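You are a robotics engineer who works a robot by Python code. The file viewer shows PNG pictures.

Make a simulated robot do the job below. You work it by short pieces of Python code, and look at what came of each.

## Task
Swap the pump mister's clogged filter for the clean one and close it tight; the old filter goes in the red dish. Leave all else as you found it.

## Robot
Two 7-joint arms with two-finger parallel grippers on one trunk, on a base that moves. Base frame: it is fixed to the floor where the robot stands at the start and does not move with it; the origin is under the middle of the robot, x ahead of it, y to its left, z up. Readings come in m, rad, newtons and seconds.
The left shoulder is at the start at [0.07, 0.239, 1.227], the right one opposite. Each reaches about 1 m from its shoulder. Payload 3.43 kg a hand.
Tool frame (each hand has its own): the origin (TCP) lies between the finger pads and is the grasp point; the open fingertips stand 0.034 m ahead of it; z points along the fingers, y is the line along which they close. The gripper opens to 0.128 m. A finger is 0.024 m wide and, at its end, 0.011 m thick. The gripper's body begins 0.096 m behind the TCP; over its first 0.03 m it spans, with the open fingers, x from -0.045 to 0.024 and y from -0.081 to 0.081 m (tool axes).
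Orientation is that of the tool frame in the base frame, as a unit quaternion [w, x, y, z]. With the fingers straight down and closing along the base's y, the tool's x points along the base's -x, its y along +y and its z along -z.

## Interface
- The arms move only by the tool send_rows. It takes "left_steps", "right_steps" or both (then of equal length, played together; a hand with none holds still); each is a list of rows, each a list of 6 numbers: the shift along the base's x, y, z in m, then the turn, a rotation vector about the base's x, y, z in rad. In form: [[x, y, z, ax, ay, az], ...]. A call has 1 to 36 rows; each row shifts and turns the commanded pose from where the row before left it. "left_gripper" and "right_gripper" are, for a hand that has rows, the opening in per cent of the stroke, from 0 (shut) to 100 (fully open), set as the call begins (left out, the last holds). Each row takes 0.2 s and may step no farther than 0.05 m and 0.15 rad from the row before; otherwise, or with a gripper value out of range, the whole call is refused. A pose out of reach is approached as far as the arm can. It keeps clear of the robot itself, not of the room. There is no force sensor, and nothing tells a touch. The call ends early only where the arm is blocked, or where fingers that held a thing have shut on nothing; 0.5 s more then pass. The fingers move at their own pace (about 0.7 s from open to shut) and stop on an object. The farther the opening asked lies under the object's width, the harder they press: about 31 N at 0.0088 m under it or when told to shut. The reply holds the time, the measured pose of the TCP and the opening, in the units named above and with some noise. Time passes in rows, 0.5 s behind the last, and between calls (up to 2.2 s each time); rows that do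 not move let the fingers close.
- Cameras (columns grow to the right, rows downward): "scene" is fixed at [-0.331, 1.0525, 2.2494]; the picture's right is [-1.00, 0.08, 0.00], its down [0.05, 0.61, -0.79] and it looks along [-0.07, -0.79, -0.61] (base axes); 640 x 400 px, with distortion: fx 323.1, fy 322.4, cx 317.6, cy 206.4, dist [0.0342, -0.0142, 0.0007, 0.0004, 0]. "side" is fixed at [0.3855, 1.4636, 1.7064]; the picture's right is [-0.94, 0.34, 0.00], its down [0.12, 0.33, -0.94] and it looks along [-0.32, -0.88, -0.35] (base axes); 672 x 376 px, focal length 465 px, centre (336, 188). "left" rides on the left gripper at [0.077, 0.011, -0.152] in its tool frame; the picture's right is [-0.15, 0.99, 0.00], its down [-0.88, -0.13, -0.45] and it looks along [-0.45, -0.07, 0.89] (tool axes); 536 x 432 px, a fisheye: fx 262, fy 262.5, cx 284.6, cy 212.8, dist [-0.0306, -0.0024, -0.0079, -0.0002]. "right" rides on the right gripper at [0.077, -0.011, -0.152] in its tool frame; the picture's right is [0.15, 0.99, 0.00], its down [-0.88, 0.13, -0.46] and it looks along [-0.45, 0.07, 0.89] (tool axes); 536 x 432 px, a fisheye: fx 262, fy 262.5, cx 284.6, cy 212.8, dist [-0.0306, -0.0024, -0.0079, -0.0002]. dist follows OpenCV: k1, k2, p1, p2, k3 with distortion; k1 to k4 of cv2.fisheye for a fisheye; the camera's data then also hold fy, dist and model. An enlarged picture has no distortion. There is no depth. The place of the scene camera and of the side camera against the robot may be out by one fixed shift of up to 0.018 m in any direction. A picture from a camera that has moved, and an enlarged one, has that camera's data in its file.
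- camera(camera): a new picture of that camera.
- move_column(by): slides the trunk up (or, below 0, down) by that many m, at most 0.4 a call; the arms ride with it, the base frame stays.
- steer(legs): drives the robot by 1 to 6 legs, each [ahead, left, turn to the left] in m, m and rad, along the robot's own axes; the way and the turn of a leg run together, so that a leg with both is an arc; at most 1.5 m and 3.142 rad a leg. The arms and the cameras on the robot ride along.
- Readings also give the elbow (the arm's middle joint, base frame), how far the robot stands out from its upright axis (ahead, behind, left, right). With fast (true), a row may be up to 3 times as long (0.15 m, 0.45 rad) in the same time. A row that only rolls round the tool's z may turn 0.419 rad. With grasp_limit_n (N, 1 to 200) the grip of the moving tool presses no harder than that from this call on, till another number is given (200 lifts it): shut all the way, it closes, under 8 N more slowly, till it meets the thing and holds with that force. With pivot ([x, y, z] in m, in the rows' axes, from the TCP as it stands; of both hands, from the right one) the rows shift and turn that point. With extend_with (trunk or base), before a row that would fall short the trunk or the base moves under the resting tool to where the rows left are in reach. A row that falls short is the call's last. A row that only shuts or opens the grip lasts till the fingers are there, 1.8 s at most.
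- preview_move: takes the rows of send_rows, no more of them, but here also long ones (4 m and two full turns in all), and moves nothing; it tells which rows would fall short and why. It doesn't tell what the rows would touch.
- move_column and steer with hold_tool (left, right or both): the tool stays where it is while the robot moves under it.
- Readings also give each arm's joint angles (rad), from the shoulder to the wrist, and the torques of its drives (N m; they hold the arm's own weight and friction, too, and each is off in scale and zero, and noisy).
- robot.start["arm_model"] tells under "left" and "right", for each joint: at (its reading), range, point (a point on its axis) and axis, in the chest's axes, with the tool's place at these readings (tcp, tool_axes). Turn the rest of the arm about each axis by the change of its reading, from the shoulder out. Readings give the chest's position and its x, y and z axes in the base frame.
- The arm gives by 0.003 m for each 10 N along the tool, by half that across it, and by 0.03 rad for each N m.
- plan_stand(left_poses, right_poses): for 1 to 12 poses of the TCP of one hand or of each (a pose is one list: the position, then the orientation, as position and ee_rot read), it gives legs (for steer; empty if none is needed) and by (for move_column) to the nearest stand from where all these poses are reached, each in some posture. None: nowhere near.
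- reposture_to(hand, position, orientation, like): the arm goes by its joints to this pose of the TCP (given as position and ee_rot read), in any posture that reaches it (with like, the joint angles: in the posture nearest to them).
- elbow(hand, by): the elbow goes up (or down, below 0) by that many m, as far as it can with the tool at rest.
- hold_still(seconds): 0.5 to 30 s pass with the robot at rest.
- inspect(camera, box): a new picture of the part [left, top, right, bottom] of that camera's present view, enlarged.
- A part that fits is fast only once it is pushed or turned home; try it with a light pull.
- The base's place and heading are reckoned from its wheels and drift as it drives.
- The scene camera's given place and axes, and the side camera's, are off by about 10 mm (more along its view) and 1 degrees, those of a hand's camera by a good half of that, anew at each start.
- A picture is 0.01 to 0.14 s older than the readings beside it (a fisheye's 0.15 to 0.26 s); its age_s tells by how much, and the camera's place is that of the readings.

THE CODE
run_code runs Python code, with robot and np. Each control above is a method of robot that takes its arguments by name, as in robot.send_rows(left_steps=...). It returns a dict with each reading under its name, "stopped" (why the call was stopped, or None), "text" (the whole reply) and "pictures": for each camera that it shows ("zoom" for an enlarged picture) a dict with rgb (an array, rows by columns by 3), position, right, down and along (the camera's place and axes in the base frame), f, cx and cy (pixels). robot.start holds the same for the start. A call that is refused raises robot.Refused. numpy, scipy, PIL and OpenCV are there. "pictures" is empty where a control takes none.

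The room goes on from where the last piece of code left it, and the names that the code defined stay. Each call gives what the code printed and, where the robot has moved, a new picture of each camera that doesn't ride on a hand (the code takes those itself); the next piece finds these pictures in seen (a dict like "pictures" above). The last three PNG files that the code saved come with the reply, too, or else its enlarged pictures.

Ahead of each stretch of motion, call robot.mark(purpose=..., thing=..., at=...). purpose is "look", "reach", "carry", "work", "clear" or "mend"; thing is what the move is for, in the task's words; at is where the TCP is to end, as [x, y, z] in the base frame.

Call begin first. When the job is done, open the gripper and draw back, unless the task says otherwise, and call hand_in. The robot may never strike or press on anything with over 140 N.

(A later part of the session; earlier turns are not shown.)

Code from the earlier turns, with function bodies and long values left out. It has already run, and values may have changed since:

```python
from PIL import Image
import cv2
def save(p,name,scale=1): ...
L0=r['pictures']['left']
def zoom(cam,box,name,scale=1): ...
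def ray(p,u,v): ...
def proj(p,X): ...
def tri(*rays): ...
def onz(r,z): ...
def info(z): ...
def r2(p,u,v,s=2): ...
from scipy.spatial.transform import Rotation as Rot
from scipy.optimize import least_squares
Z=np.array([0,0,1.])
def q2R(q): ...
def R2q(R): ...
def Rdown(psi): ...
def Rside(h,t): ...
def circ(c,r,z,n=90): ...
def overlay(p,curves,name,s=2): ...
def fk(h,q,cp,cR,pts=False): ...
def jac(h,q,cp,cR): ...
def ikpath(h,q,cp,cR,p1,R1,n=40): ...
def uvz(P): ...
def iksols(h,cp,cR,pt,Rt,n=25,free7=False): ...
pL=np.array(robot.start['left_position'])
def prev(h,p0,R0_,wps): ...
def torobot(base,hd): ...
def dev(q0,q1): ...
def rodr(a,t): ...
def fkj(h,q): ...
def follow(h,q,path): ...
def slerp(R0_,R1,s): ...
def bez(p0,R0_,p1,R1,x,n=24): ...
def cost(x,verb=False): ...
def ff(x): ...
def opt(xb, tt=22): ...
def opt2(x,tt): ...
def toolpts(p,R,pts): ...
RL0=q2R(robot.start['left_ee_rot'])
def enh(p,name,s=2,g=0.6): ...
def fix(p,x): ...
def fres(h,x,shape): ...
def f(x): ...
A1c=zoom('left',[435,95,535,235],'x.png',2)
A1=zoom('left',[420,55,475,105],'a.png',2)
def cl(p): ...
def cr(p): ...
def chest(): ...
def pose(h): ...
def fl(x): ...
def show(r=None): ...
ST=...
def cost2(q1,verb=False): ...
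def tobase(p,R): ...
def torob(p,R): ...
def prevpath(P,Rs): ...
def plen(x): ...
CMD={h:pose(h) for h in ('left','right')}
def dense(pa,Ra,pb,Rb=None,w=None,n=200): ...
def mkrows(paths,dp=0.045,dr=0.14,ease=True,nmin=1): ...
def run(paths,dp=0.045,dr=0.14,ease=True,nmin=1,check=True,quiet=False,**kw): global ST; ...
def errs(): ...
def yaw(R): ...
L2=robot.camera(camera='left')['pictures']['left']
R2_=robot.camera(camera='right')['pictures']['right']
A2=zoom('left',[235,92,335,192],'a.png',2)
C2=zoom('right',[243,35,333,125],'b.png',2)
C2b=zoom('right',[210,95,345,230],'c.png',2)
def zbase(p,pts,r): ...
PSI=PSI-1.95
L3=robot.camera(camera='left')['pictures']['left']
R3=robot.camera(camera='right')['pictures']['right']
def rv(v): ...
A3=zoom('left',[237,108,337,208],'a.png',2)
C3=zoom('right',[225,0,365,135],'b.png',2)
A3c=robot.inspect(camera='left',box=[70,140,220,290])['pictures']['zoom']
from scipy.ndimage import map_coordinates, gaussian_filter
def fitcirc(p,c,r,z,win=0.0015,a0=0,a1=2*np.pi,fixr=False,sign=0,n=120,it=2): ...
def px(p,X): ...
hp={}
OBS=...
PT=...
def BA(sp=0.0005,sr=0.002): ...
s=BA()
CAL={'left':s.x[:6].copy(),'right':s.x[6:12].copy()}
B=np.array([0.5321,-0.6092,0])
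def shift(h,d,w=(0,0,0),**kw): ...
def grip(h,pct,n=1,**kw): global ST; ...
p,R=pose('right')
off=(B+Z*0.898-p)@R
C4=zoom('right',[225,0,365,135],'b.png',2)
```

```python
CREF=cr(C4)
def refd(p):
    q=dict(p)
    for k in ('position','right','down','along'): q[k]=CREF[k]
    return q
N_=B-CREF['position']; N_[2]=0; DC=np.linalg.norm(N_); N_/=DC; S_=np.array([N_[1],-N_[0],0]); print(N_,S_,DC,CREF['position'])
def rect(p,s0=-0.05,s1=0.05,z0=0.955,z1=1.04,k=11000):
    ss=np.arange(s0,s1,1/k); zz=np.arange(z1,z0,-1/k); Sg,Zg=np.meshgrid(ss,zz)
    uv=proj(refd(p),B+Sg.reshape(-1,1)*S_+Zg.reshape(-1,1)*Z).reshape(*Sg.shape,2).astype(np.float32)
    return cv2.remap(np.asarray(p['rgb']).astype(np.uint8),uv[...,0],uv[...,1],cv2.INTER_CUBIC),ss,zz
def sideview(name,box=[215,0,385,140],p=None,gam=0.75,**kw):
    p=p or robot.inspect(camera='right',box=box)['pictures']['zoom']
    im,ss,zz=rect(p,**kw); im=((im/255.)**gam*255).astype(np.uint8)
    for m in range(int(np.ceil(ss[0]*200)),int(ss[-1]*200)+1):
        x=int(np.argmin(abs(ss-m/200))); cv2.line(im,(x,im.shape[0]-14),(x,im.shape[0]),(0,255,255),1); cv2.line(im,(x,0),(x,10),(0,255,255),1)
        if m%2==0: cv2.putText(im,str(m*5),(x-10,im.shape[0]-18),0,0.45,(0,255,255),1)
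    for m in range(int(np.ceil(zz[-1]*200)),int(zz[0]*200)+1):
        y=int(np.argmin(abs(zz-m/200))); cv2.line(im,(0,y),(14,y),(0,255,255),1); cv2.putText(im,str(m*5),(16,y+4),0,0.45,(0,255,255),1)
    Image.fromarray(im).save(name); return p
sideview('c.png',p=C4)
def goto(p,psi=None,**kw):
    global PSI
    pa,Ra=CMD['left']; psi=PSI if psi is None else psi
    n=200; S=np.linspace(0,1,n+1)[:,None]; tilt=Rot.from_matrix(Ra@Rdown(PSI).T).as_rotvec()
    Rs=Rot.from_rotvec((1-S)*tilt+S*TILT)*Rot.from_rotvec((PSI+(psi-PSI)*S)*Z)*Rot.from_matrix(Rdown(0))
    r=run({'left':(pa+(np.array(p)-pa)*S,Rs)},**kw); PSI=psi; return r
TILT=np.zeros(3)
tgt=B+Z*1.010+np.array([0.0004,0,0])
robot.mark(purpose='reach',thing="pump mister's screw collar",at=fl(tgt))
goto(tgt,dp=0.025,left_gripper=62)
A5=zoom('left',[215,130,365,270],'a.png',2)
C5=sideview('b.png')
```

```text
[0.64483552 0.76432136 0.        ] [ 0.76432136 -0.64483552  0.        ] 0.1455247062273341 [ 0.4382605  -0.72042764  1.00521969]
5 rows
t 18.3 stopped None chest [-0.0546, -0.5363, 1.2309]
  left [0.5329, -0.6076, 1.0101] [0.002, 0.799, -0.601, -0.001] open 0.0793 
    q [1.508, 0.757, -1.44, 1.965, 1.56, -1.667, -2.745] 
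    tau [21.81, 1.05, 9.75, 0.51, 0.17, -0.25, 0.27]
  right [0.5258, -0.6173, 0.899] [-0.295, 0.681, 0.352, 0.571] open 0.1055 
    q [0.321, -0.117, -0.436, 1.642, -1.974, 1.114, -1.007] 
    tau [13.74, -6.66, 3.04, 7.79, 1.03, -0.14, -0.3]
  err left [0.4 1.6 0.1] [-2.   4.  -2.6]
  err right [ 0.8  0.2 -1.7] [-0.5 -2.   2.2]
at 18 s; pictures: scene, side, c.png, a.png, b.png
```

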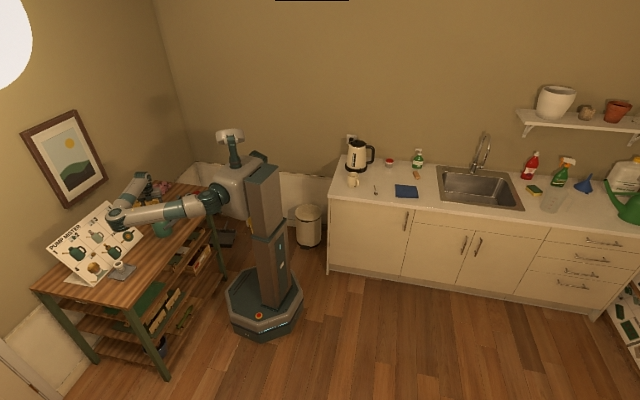

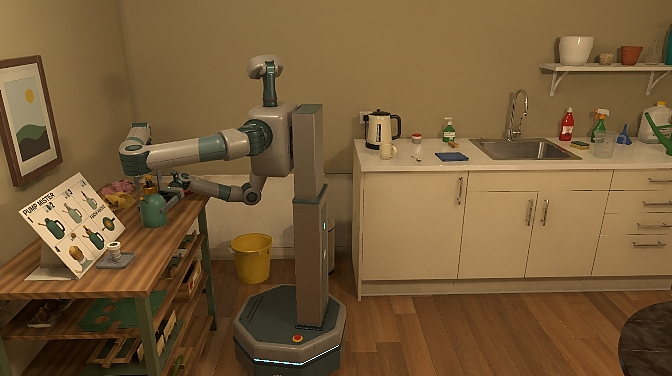

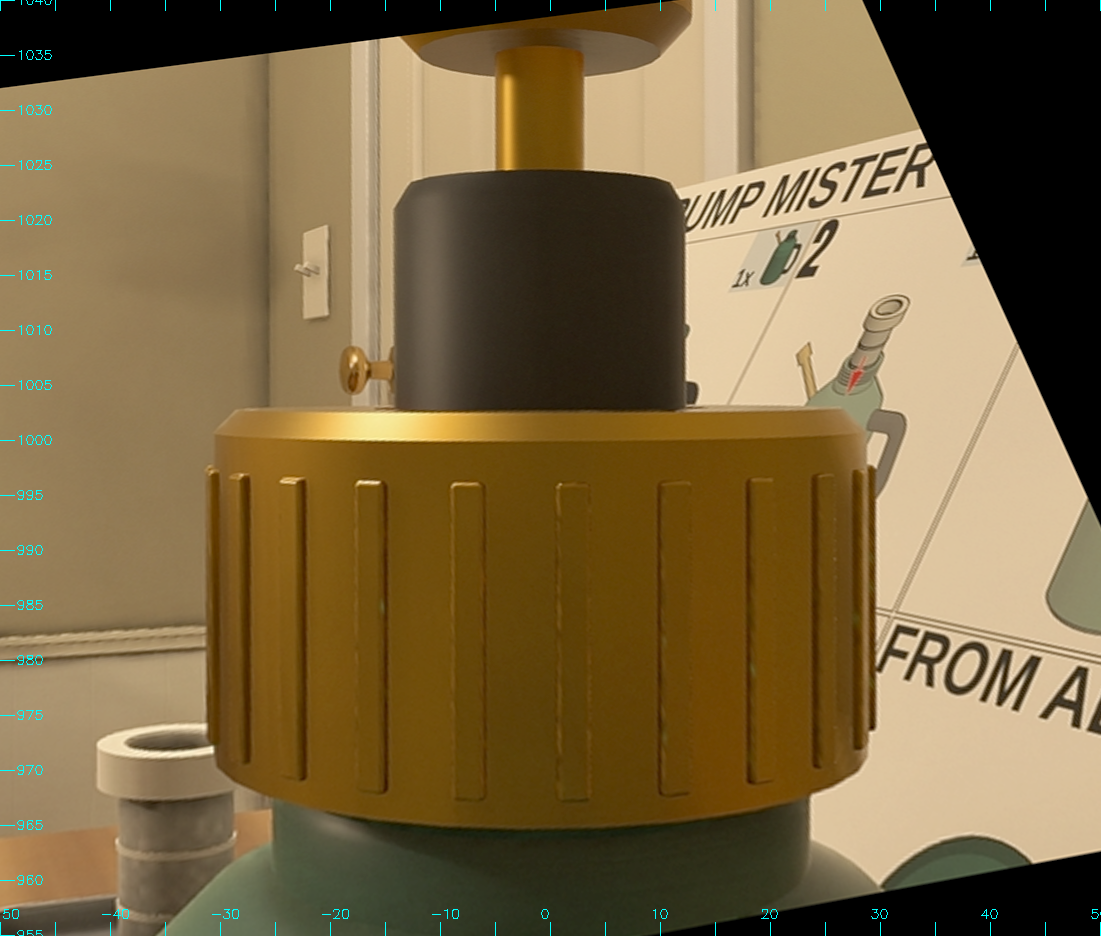

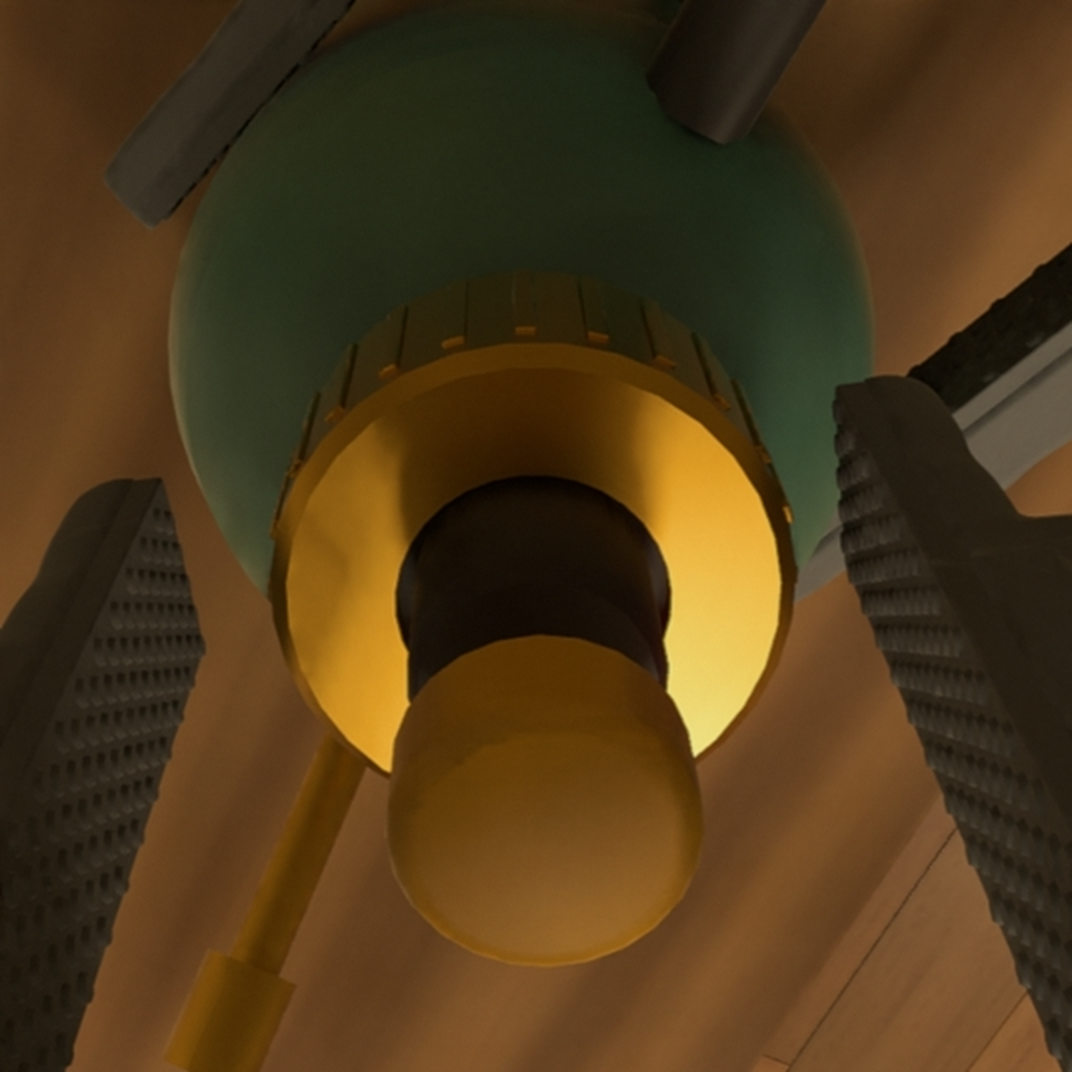

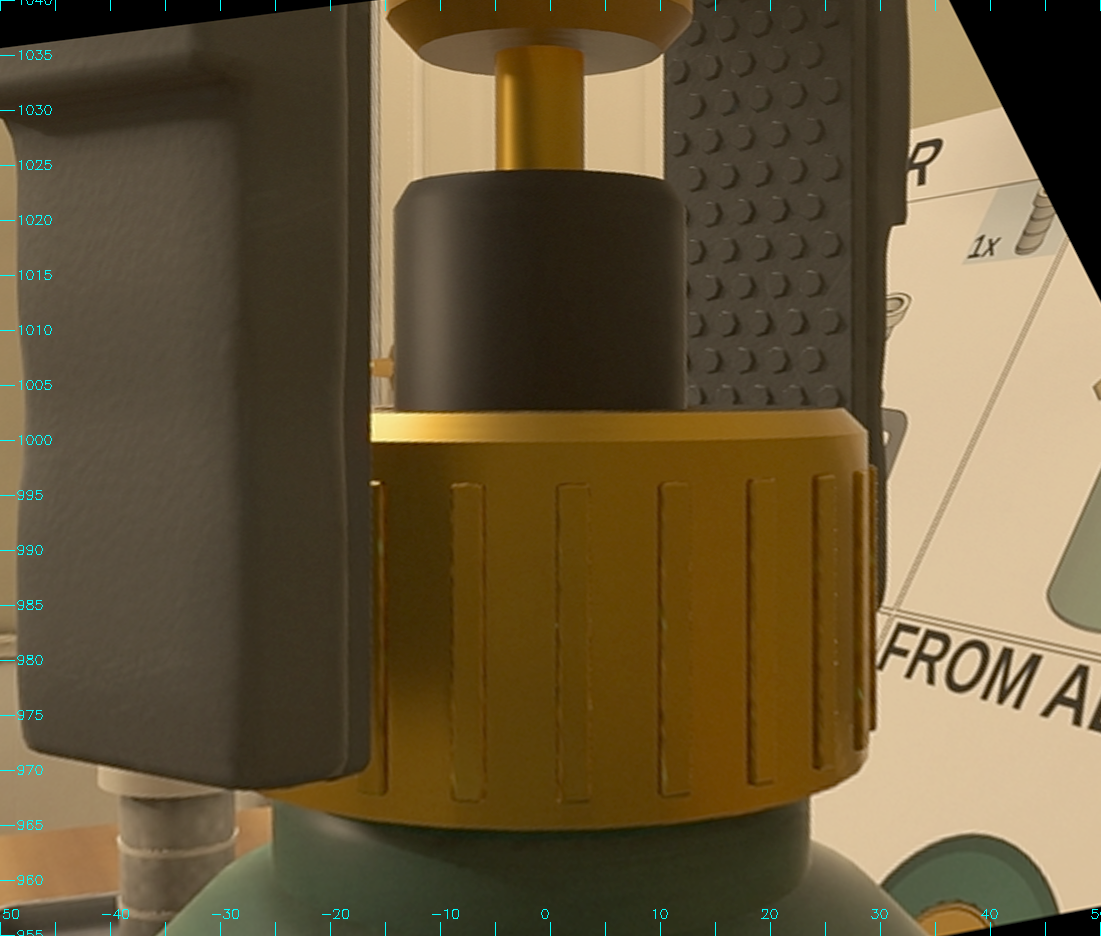

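```python
p,R=pose('left'); Rc=np.stack([A5['right'],A5['down'],A5['along']],1)
mt=R.T@(A5['position']-p); mR=R.T@Rc
mt0=RL0.T@(L0['position']-pL); mR0=RL0.T@np.stack([L0['right'],L0['down'],L0['along']],1); print(mt,mt0)
MT=(mt+mt0)/2; MR=Rot.from_matrix((mR+mR0)/2).as_matrix()
def tcam(p,psi=None,R=None):
    # the left picture with the TCP at the origin, tool upright at yaw psi
    R=Rdown(PSI if psi is None else psi) if R is None else R
    q=dict(p); q['position']=R@MT; q['right'],q['down'],q['along']=(R@MR).T; return cl(q)
for dz in (-0.0085,-0.007):
    q=tcam(A5); c=onz(r2(q,534,595),dz)
    print(dz,fitcirc(q,c,0.0272,dz,0.001,sign=-1),fitcirc(q,c,0.0149,dz,0.001,sign=1))
print(Rdown(PSI)[:,0],Rdown(PSI)[:,1])
w=0.0793/2+0.0012
overlay(tcam(A5),[toolpts(np.zeros(3),Rdown(PSI),[[0.012,sg*w,-0.05],[0.012,sg*w,0.034],[-0.012,sg*w,0.034],[-0.012,sg*w,-0.05]]) for sg in (1,-1)]+[circ([0,0],0.0272,-0.008),circ([0,0],0.0149,-0.008),circ([0,0],0.0138,0.036)],'a.png')
```

```text
[ 0.07860775  0.01144971 -0.15028775] [ 0.0787      0.01189498 -0.15252409]
-0.0085 (array([-0.0013989 , -0.00394325, -0.0085    ]), np.float64(0.027459015621309455), 46) (array([-0.00170913, -0.00232269, -0.0085    ]), np.float64(0.014815177956924493), 76)
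-0.007 (array([-0.00125418, -0.00462382, -0.007     ]), np.float64(0.02722801858296842), 48) (array([-0.00157155, -0.00302387, -0.007     ]), np.float64(0.014686798258842268), 76)
[ 0.27980948 -0.96005555  0.        ] [-0.96005555 -0.27980948  0.        ]
at 18 s; pictures: a.png
```

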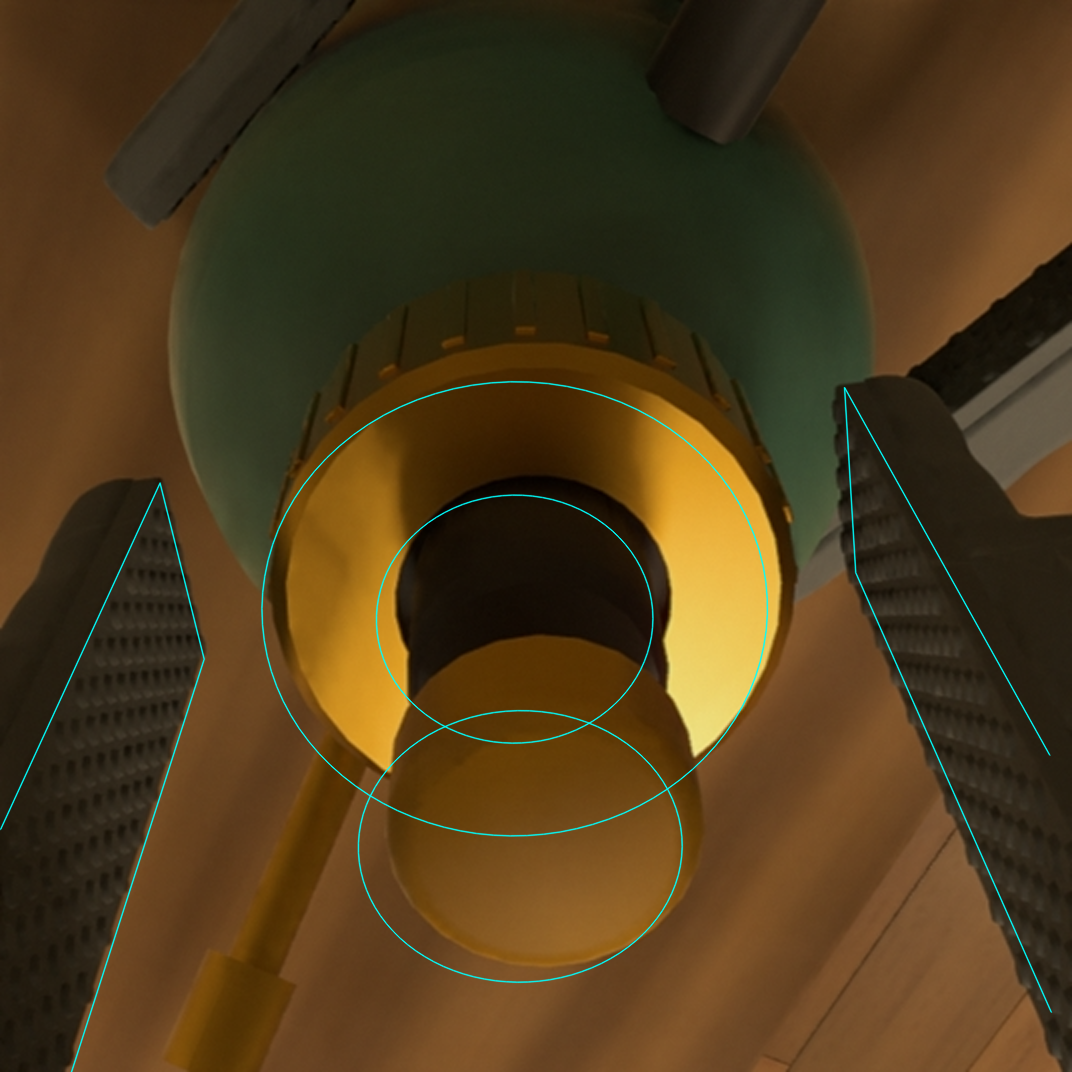

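```python
MT=mt0.copy(); MR=Rot.from_matrix(mR0).as_matrix()
def holeoff(dz,name='a.png'):
    A=zoom('left',[215,130,365,270],name,2); q=tcam(A)
    best=max((fitcirc(q,np.array([dx,dy,dz]),0.0148,dz,0.002,sign=1,it=3) for dx in(-.002,0,.002) for dy in (-.002,0,.002)),key=lambda t:t[2])
    print('hole rel TCP mm',np.round(best[0]*1e3,2),'r',round(best[1]*1e3,2),best[2],'tool xy',np.round(best[0]@Rdown(PSI)*1e3,2)[:2],'cam',A['position']); return best[0],A
d,_=holeoff(-0.008)
robot.mark(purpose='reach',thing="pump mister's screw collar",at=fl(CMD['left'][0]+d*[1,1,0]))
goto(CMD['left'][0]+d*[.7,.7,0])
d,A6=holeoff(-0.008)
```

```text
hole rel TCP mm [-2.42 -2.29 -8.  ] r 14.87 76 tool xy [1.52 2.96] cam [ 0.5443 -0.686   1.1605]
2 rows
t 19.0 stopped None chest [-0.0551, -0.5366, 1.2309]
  left [0.5299, -0.6087, 1.0095] [0.002, 0.799, -0.601, -0.001] open 0.0793 
    q [1.506, 0.754, -1.44, 1.969, 1.56, -1.667, -2.738] 
    tau [21.86, 0.86, 9.2, 1.21, 0.29, -0.23, 0.25]
  right [0.5258, -0.6173, 0.899] [-0.295, 0.681, 0.352, 0.571] open 0.1055 
    q [0.321, -0.117, -0.436, 1.641, -1.976, 1.114, -1.007] 
    tau [14.71, -8.0, 2.22, 8.18, 0.94, -0.32, -0.28]
  err left [-0.9  2.1 -0.5] [-2.   4.  -2.6]
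  err right [ 0.8  0.2 -1.7] [-0.5 -2.   2.2]
hole rel TCP mm [-0.73 -0.91 -8.  ] r 14.96 75 tool xy [0.67 0.96] cam [ 0.5404 -0.6877  1.1605]
at 19 s; pictures: scene, side, a.png
```

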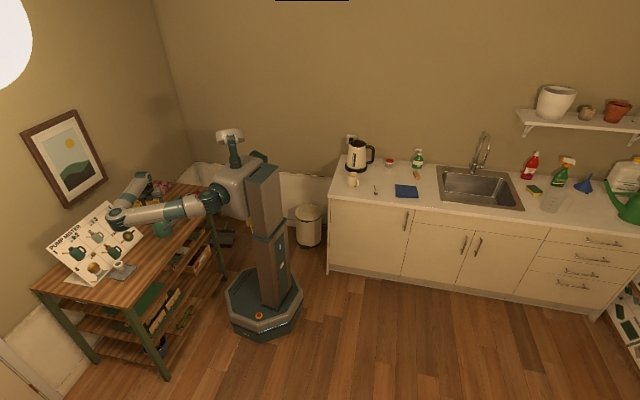

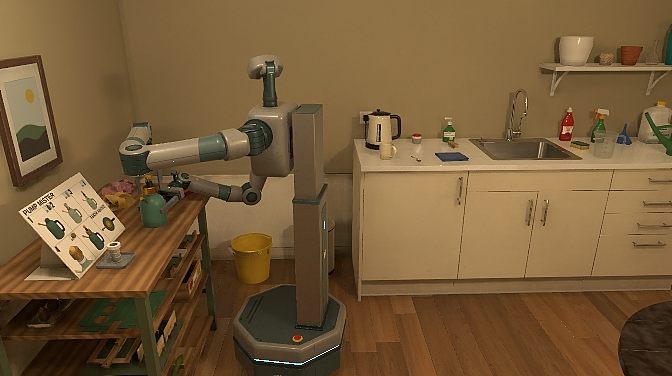

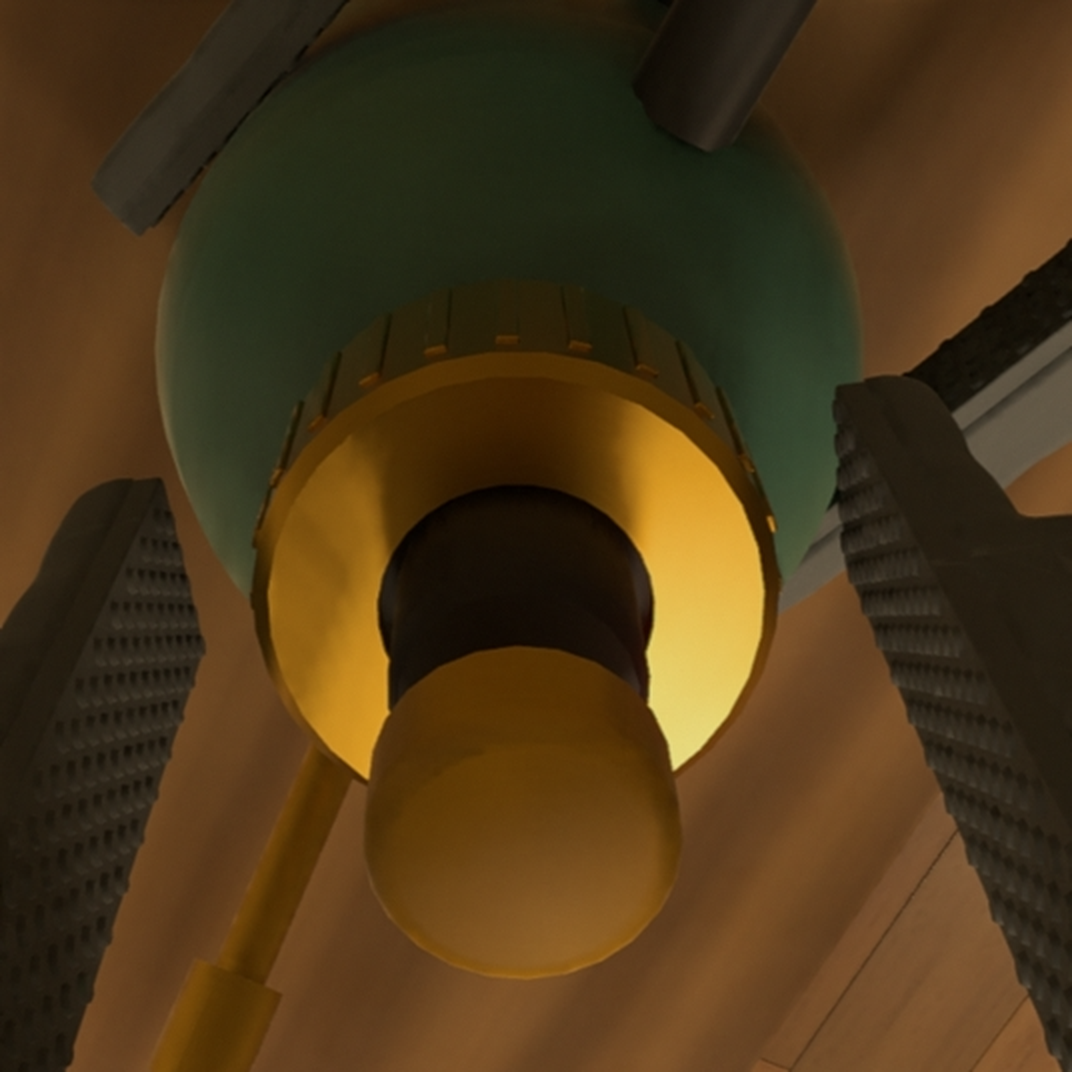

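```python
robot.mark(purpose='work',thing="pump mister's screw collar",at=fl(CMD['left'][0]))
grip('left',0)
d,A7=holeoff(-0.008,'x.png')
C7=sideview('x.png')
PSI_T=PSI; P_T=CMD['left'][0].copy(); ST_T=ST
goto(P_T+Z*0.001+np.array([-.0003,-.0004,0]),PSI+2.157)
d,A8=holeoff(-0.008,'a.png')
C8=sideview('b.png')
```

```text
t 20.4 stopped None chest [-0.0548, -0.5364, 1.2309]
  left [0.5302, -0.6095, 1.0087] [0.002, 0.799, -0.601, -0.001] open 0.0581 
    q [1.506, 0.752, -1.438, 1.967, 1.562, -1.667, -2.74] 
    tau [23.13, -0.47, 7.85, 1.65, 0.57, 0.18, 0.17]
  right [0.5258, -0.6173, 0.899] [-0.295, 0.681, 0.352, 0.571] open 0.1055 
    q [0.321, -0.117, -0.436, 1.642, -1.974, 1.114, -1.007] 
    tau [15.37, -8.2, 2.63, 8.25, 1.07, -0.27, -0.13]
  err left [-0.6  1.3 -1.3] [-2.   4.  -2.6]
  err right [ 0.8  0.2 -1.7] [-0.5 -2.   2.2]
hole rel TCP mm [-0.29 -0.23 -8.  ] r 14.94 75 tool xy [0.13 0.34] cam [ 0.5428 -0.6865  1.1625]
17 rows
t 24.3 stopped None chest [-0.0555, -0.5365, 1.2304]
  left [0.5306, -0.6064, 1.0108] [-0.003, 0.907, 0.421, 0.005] open 0.0563 
    q [1.503, 0.745, -1.426, 1.969, 1.555, -1.691, -0.572] 
    tau [21.65, -3.48, 10.65, 2.35, 1.2, 1.58, 0.31]
  right [0.5232, -0.6165, 0.9009] [-0.296, 0.679, 0.35, 0.574] open 0.1055 
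    q [0.319, -0.115, -0.435, 1.644, -1.963, 1.112, -1.011] 
    tau [14.97, -9.81, 0.99, 7.52, 0.8, -0.31, -0.16]
  err left [ 0.1  4.8 -0.2] [ 9.7 -6.5 -0.7]
  err right [-1.8  1.   0.2] [ 6.4 -6.5  0.3]
hole rel TCP mm [-0.67 -1.19 -8.  ] r 14.96 76 tool xy [-1.34  0.25] cam [ 0.5889 -0.5587  1.1642]
at 24 s; pictures: scene, side, x.png, a.png, b.png
```

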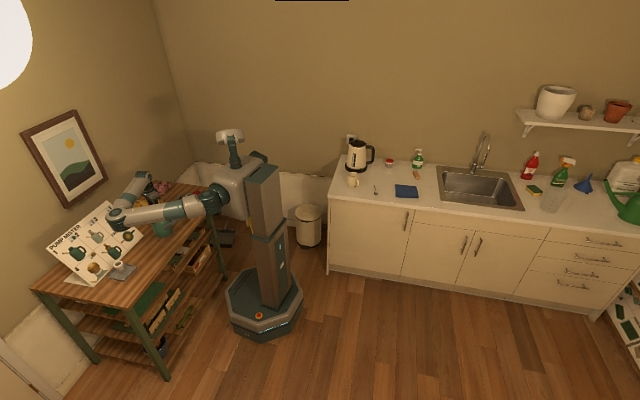

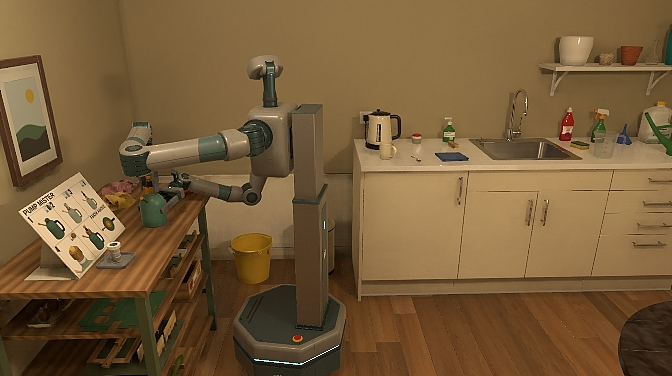

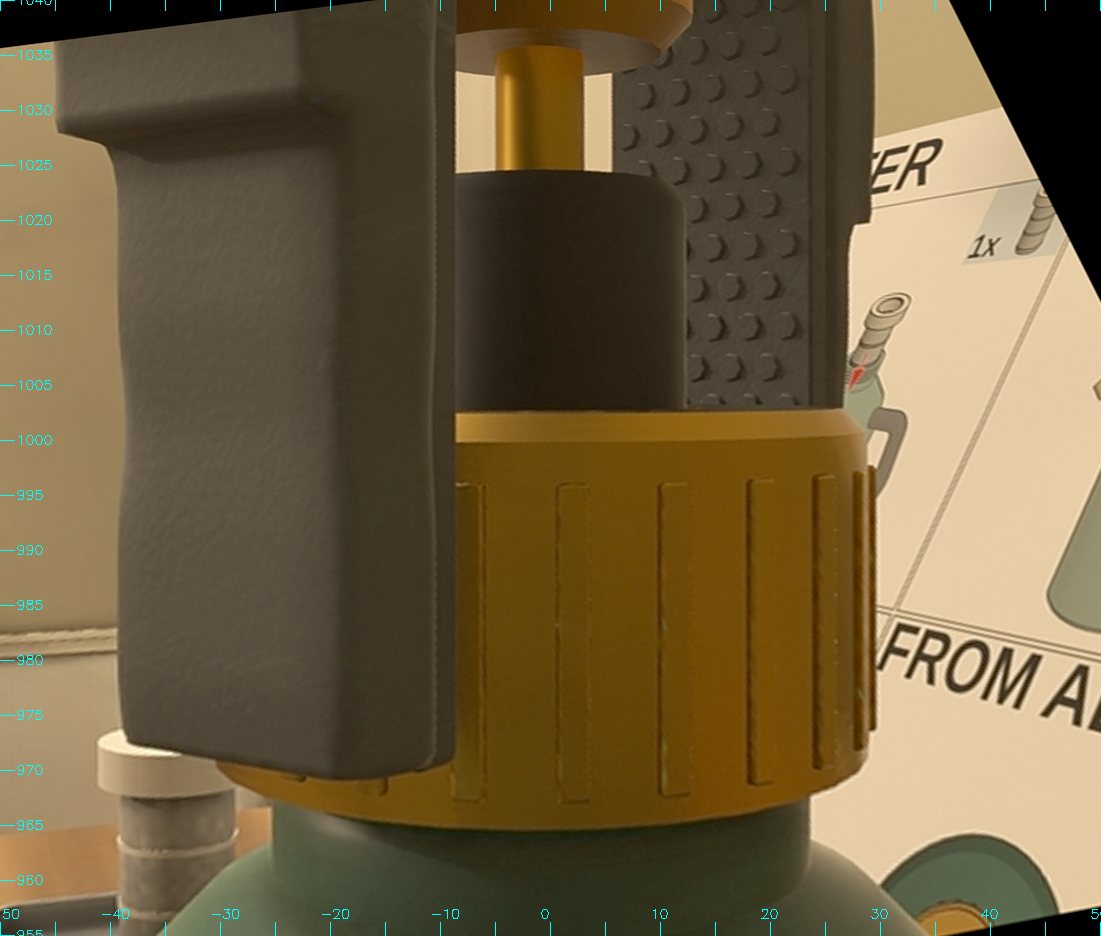

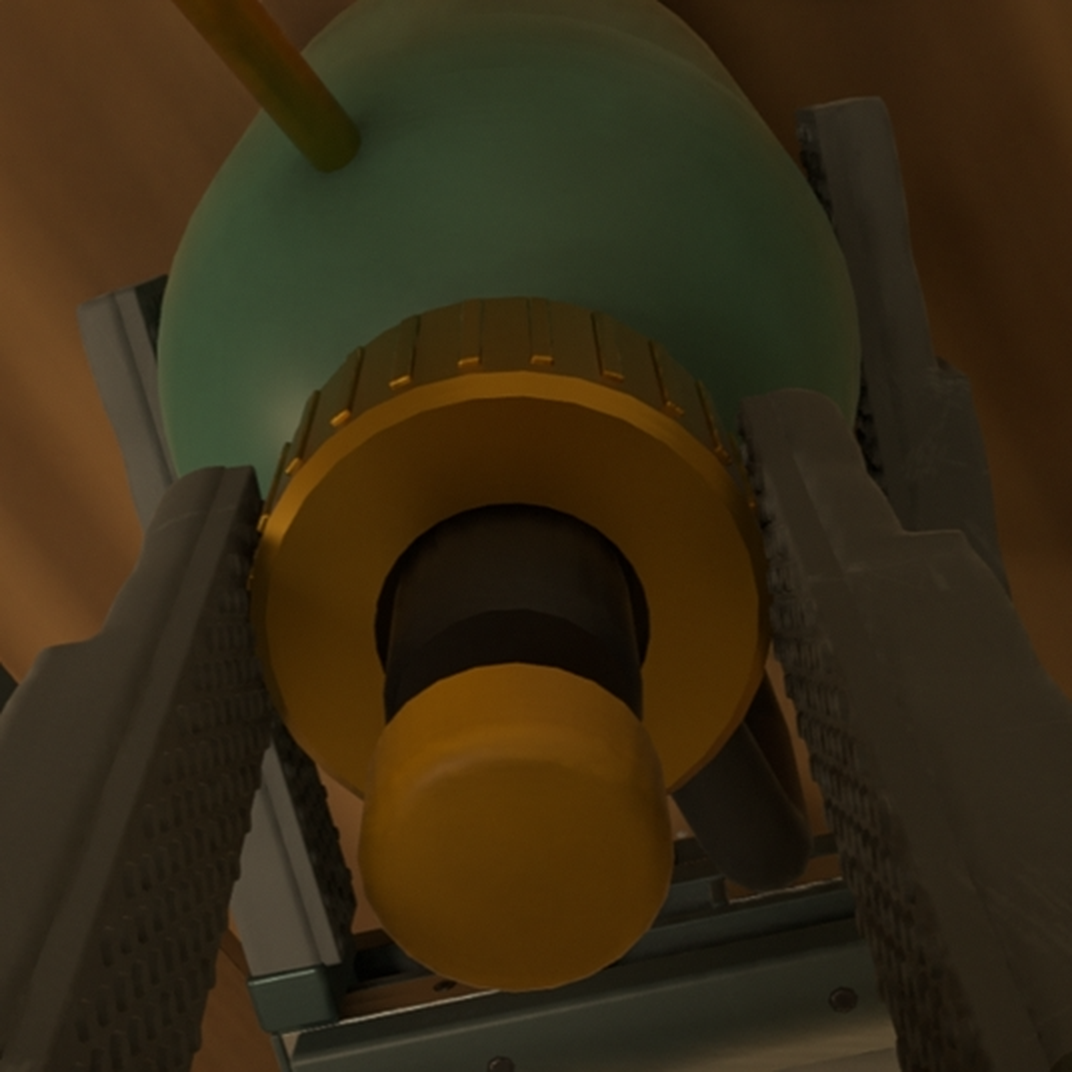

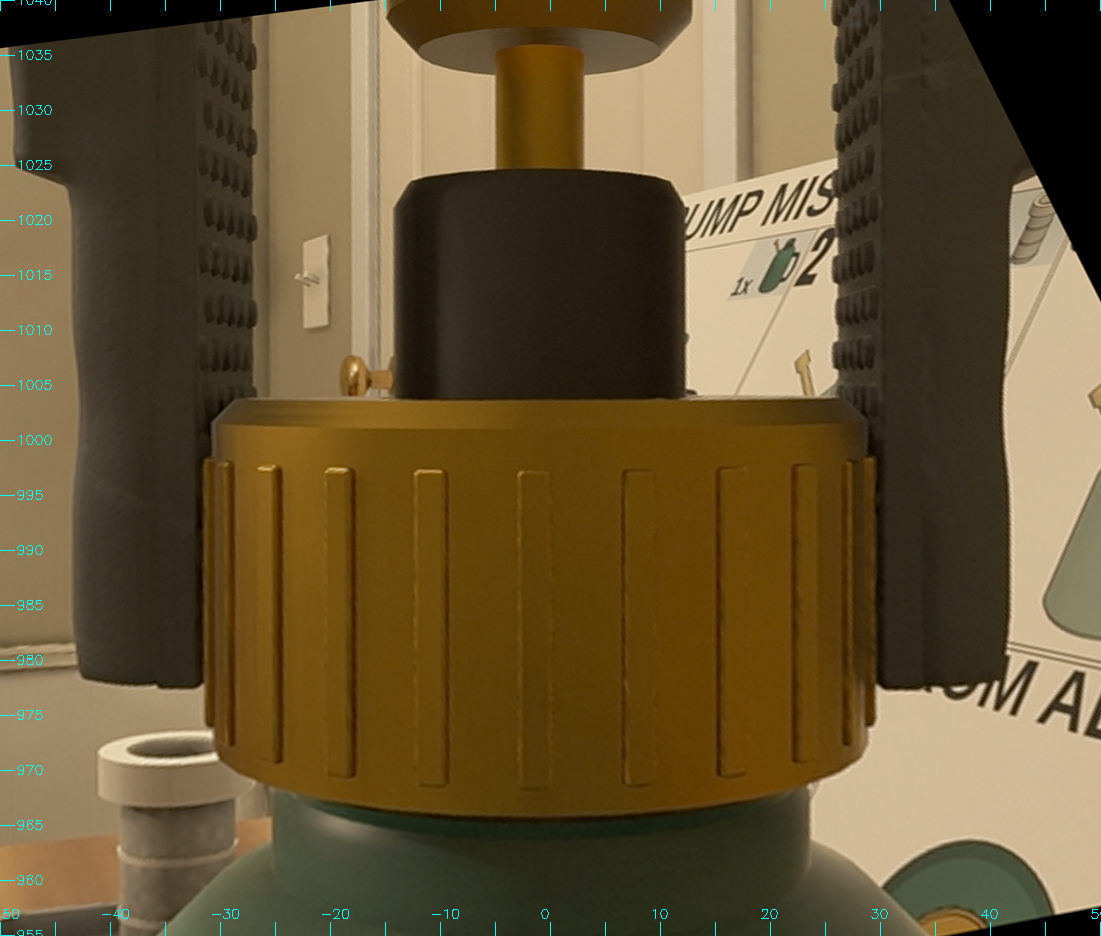

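```python
TAU0={'left':np.array([21.85,0.5,9.5,0.7,0.23,-0.24,0.26]),'right':np.array([14.7,-7.7,2.7,8.2,1.08,-0.2,-0.28])}
def force(h='left',tau0=None):
    J=jac(h,ST[h+'_joint angles'],*chest()); dt=np.array(ST[h+'_joint torques'])-(TAU0[h] if tau0 is None else tau0)
    W=1/np.array([1.2,1.2,.7,.9,.12,.12,.1]); A=np.vstack([J.T*W[:,None],np.diag([0,0,0,2,2,1])])
    x=np.linalg.lstsq(A,np.r_[dt*W,np.zeros(6)],rcond=None)[0]; print('  force by',h,np.round(x[:3],1),'moment',np.round(x[3:],2)); return x
force('left');force('right')
for A in (A5,A6,A7,A8):
    Rc=np.stack([A['right'],A['down'],A['along']],1); R=Rc@MR.T; print(np.round(A['position']-R@np.array([0.077,0.011,-0.152]),4),np.round(R[:,2],4))
```

```text
force by left [-5.2 -6.8  0.4] moment [-0.07 -0.01  0.05]
  force by right [ 4.7  4.9 -1.2] moment [-0.13  0.21 -0.06]
[ 0.5338 -0.609   1.0085] [-1.e-04 -5.e-04 -1.e+00]
[ 0.53   -0.611   1.0083] [ 5.0e-04 -2.5e-03 -1.0e+00]
[ 0.5321 -0.6095  1.0105] [-1.2e-03 -8.0e-04 -1.0e+00]
[ 0.531  -0.6088  1.0116] [ 0.0025  0.0096 -1.    ]
at 24 s; pictures: none, as the robot has not moved
```

```python
robot.mark(purpose='work',thing="pump mister's screw collar",at=fl(CMD['left'][0]+Z*0.0022))
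goto(CMD['left'][0]+np.array([0,0.0005,0.0022]),PSI+3.35)
force('left');force('right')
d,A9=holeoff(-0.008,'a.png')
C9=sideview('b.png')
```

```text
25 rows
t 29.7 stopped None chest [-0.0536, -0.5369, 1.2364]
  left [0.5297, -0.6097, 1.0119] [-0.002, -0.513, 0.858, -0.001] open 0.0563 
    q [1.477, 0.747, -1.4, 1.974, 1.545, -1.693, 2.773] 
    tau [25.37, 1.41, 10.45, 0.19, 0.23, -0.65, 0.36]
  right [0.5251, -0.6158, 0.8999] [-0.295, 0.682, 0.353, 0.569] open 0.1055 
    q [0.318, -0.119, -0.436, 1.635, -1.974, 1.11, -1.016] 
    tau [15.0, -8.18, 3.36, 8.87, 1.18, -0.26, -0.04]
  err left [-0.8  1.  -1.3] [-3.8  2.4 -0.5]
  err right [ 0.1  1.7 -0.8] [-3.6  1.3  4.1]
  force by left [0.6 1.6 5.1] moment [0.05 0.09 0.1 ]
  force by right [-0.9 -0.8  1.4] moment [-0.06  0.29 -0.16]
hole rel TCP mm [ 0.41  1.29 -8.  ] r 14.93 74 tool xy [-1.33  0.25] cam [ 0.4839 -0.6729  1.1637]
at 30 s; pictures: scene, side, a.png, b.png
```

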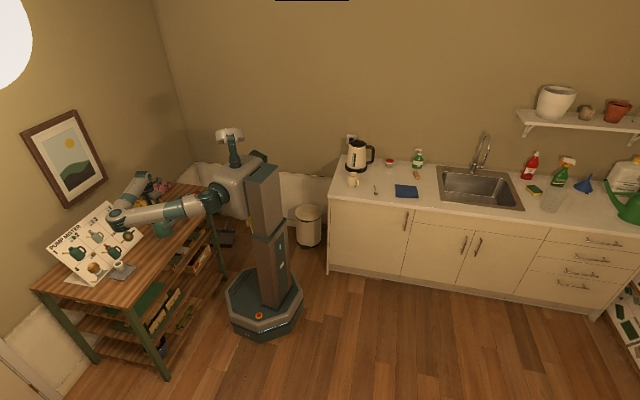

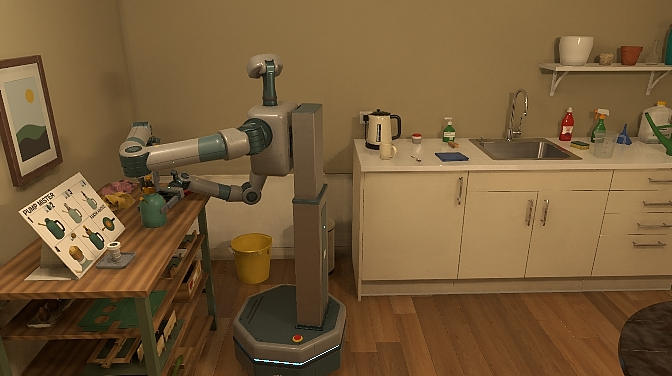

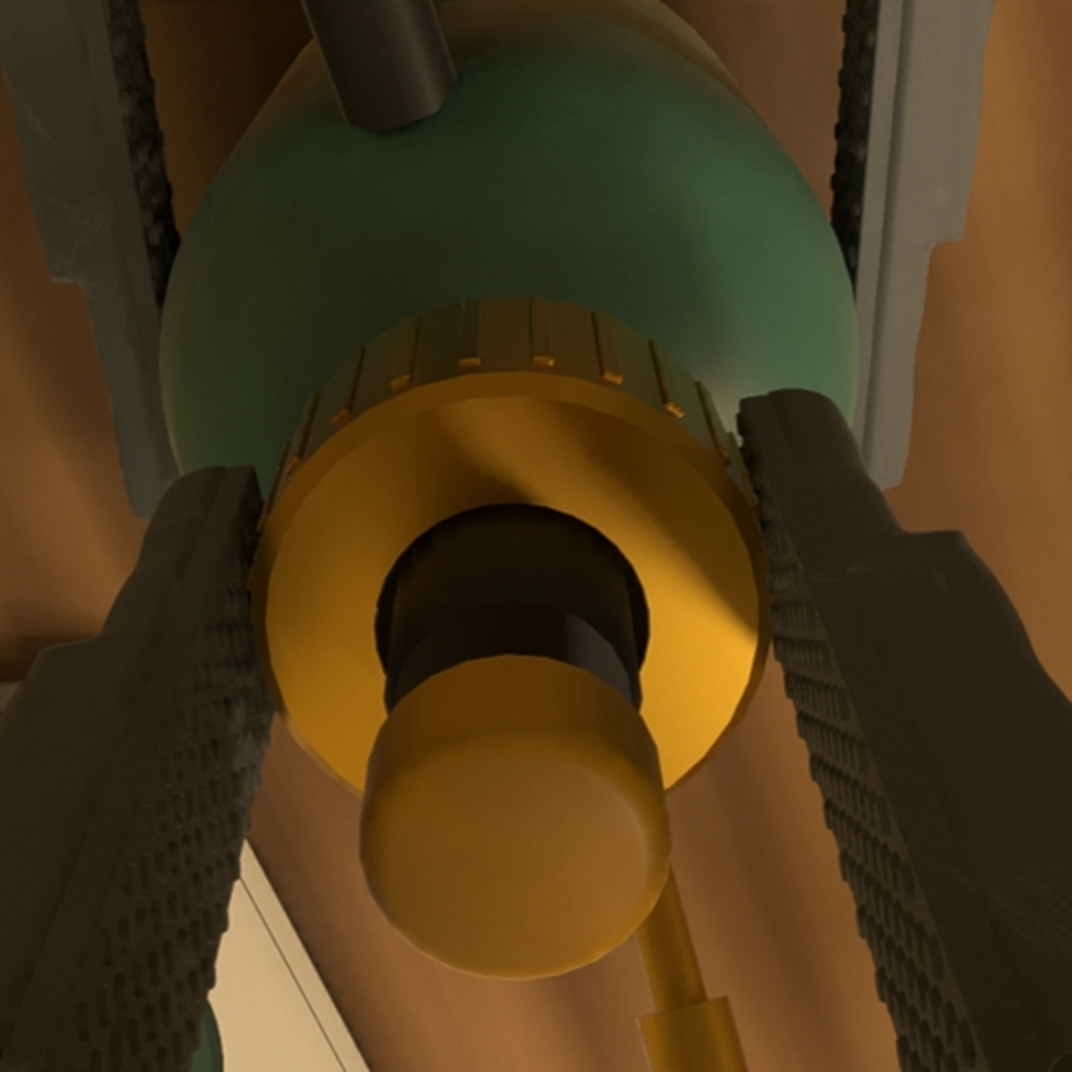

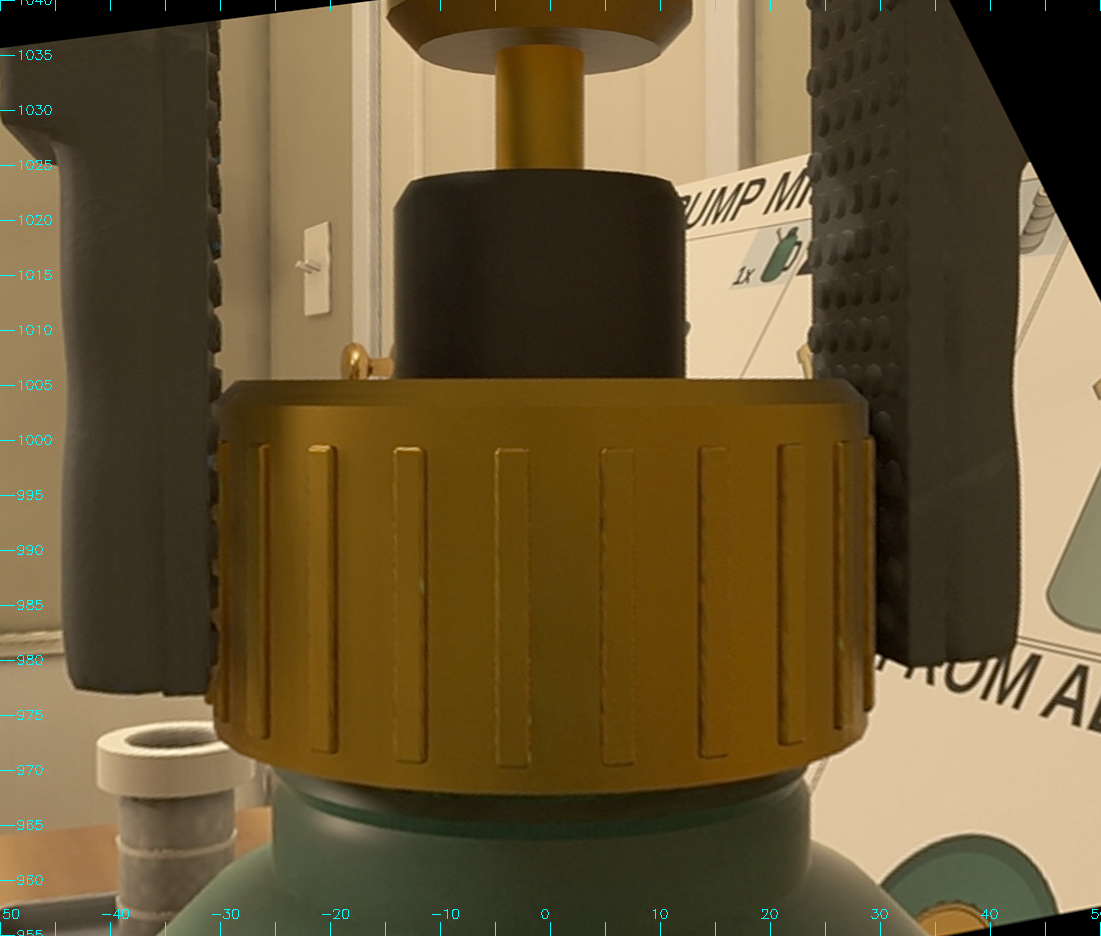

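```python
def edges(p,s,z0,z1,wd=0.002,top=4):
    im,ss,zz=rect(p,s-wd,s+wd,z0,z1); v=im.astype(float).mean(1); gm=np.linalg.norm(np.gradient(gaussian_filter(v,(1.5,0)),axis=0),axis=1)
    i=[k for k in range(1,len(gm)-1) if gm[k]>=gm[k-1] and gm[k]>gm[k+1]]; i=sorted(i,key=lambda k:-gm[k])[:top]
    return [(round(zz[k]*1e3,2),round(gm[k],1)) for k in i]
def hedges(p,z,s0,s1,wd=0.001,top=4):
    im,ss,zz=rect(p,s0,s1,z-wd,z+wd); v=im.astype(float).mean(0); gm=np.linalg.norm(np.gradient(gaussian_filter(v,(1.5,0)),axis=0),axis=1)
    i=[k for k in range(1,len(gm)-1) if gm[k]>=gm[k-1] and gm[k]>gm[k+1]]; i=sorted(i,key=lambda k:-gm[k])[:top]
    return [(float(round(ss[k]*1e3,2)),float(round(gm[k],1))) for k in sorted(i)]
def ctop(p): return float(edges(p,0,0.998,1.022)[0][0])
print([ctop(c) for c in (C4,C7,C8,C9)])
robot.mark(purpose='work',thing="pump mister's screw collar",at=fl(CMD['left'][0]+Z*0.002))
goto(CMD['left'][0]+Z*0.002)
force('left');force('right')
C10=sideview('b.png'); print(ctop(C10))
```

```text
[1002.64, 1002.64, 1003.73, 1005.64]
2 rows
t 30.2 stopped None chest [-0.0535, -0.5369, 1.2364]
  left [0.5315, -0.61, 1.0118] [-0.003, -0.513, 0.858, -0.001] open 0.0563 
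    q [1.477, 0.749, -1.398, 1.97, 1.546, -1.693, 2.77] 
    tau [27.75, 2.88, 13.0, 1.13, 0.15, -0.79, 0.2]
  right [0.5253, -0.6157, 0.9] [-0.295, 0.682, 0.352, 0.569] open 0.1055 
    q [0.318, -0.119, -0.436, 1.635, -1.976, 1.112, -1.011] 
    tau [15.41, -7.11, 2.62, 8.86, 0.91, -0.17, -0.08]
  err left [ 1.   0.7 -3.4] [-4.8  4.1 -0.5]
  err right [ 0.3  1.8 -0.7] [-2.5  1.9  2.7]
  force by left [ 0.6  3.5 11.5] moment [-0.25 -0.02 -0.06]
  force by right [-0.6 -0.3  0.9] moment [-0.25  0.34 -0.22]
1005.64
at 30 s; pictures: scene, side, b.png
```

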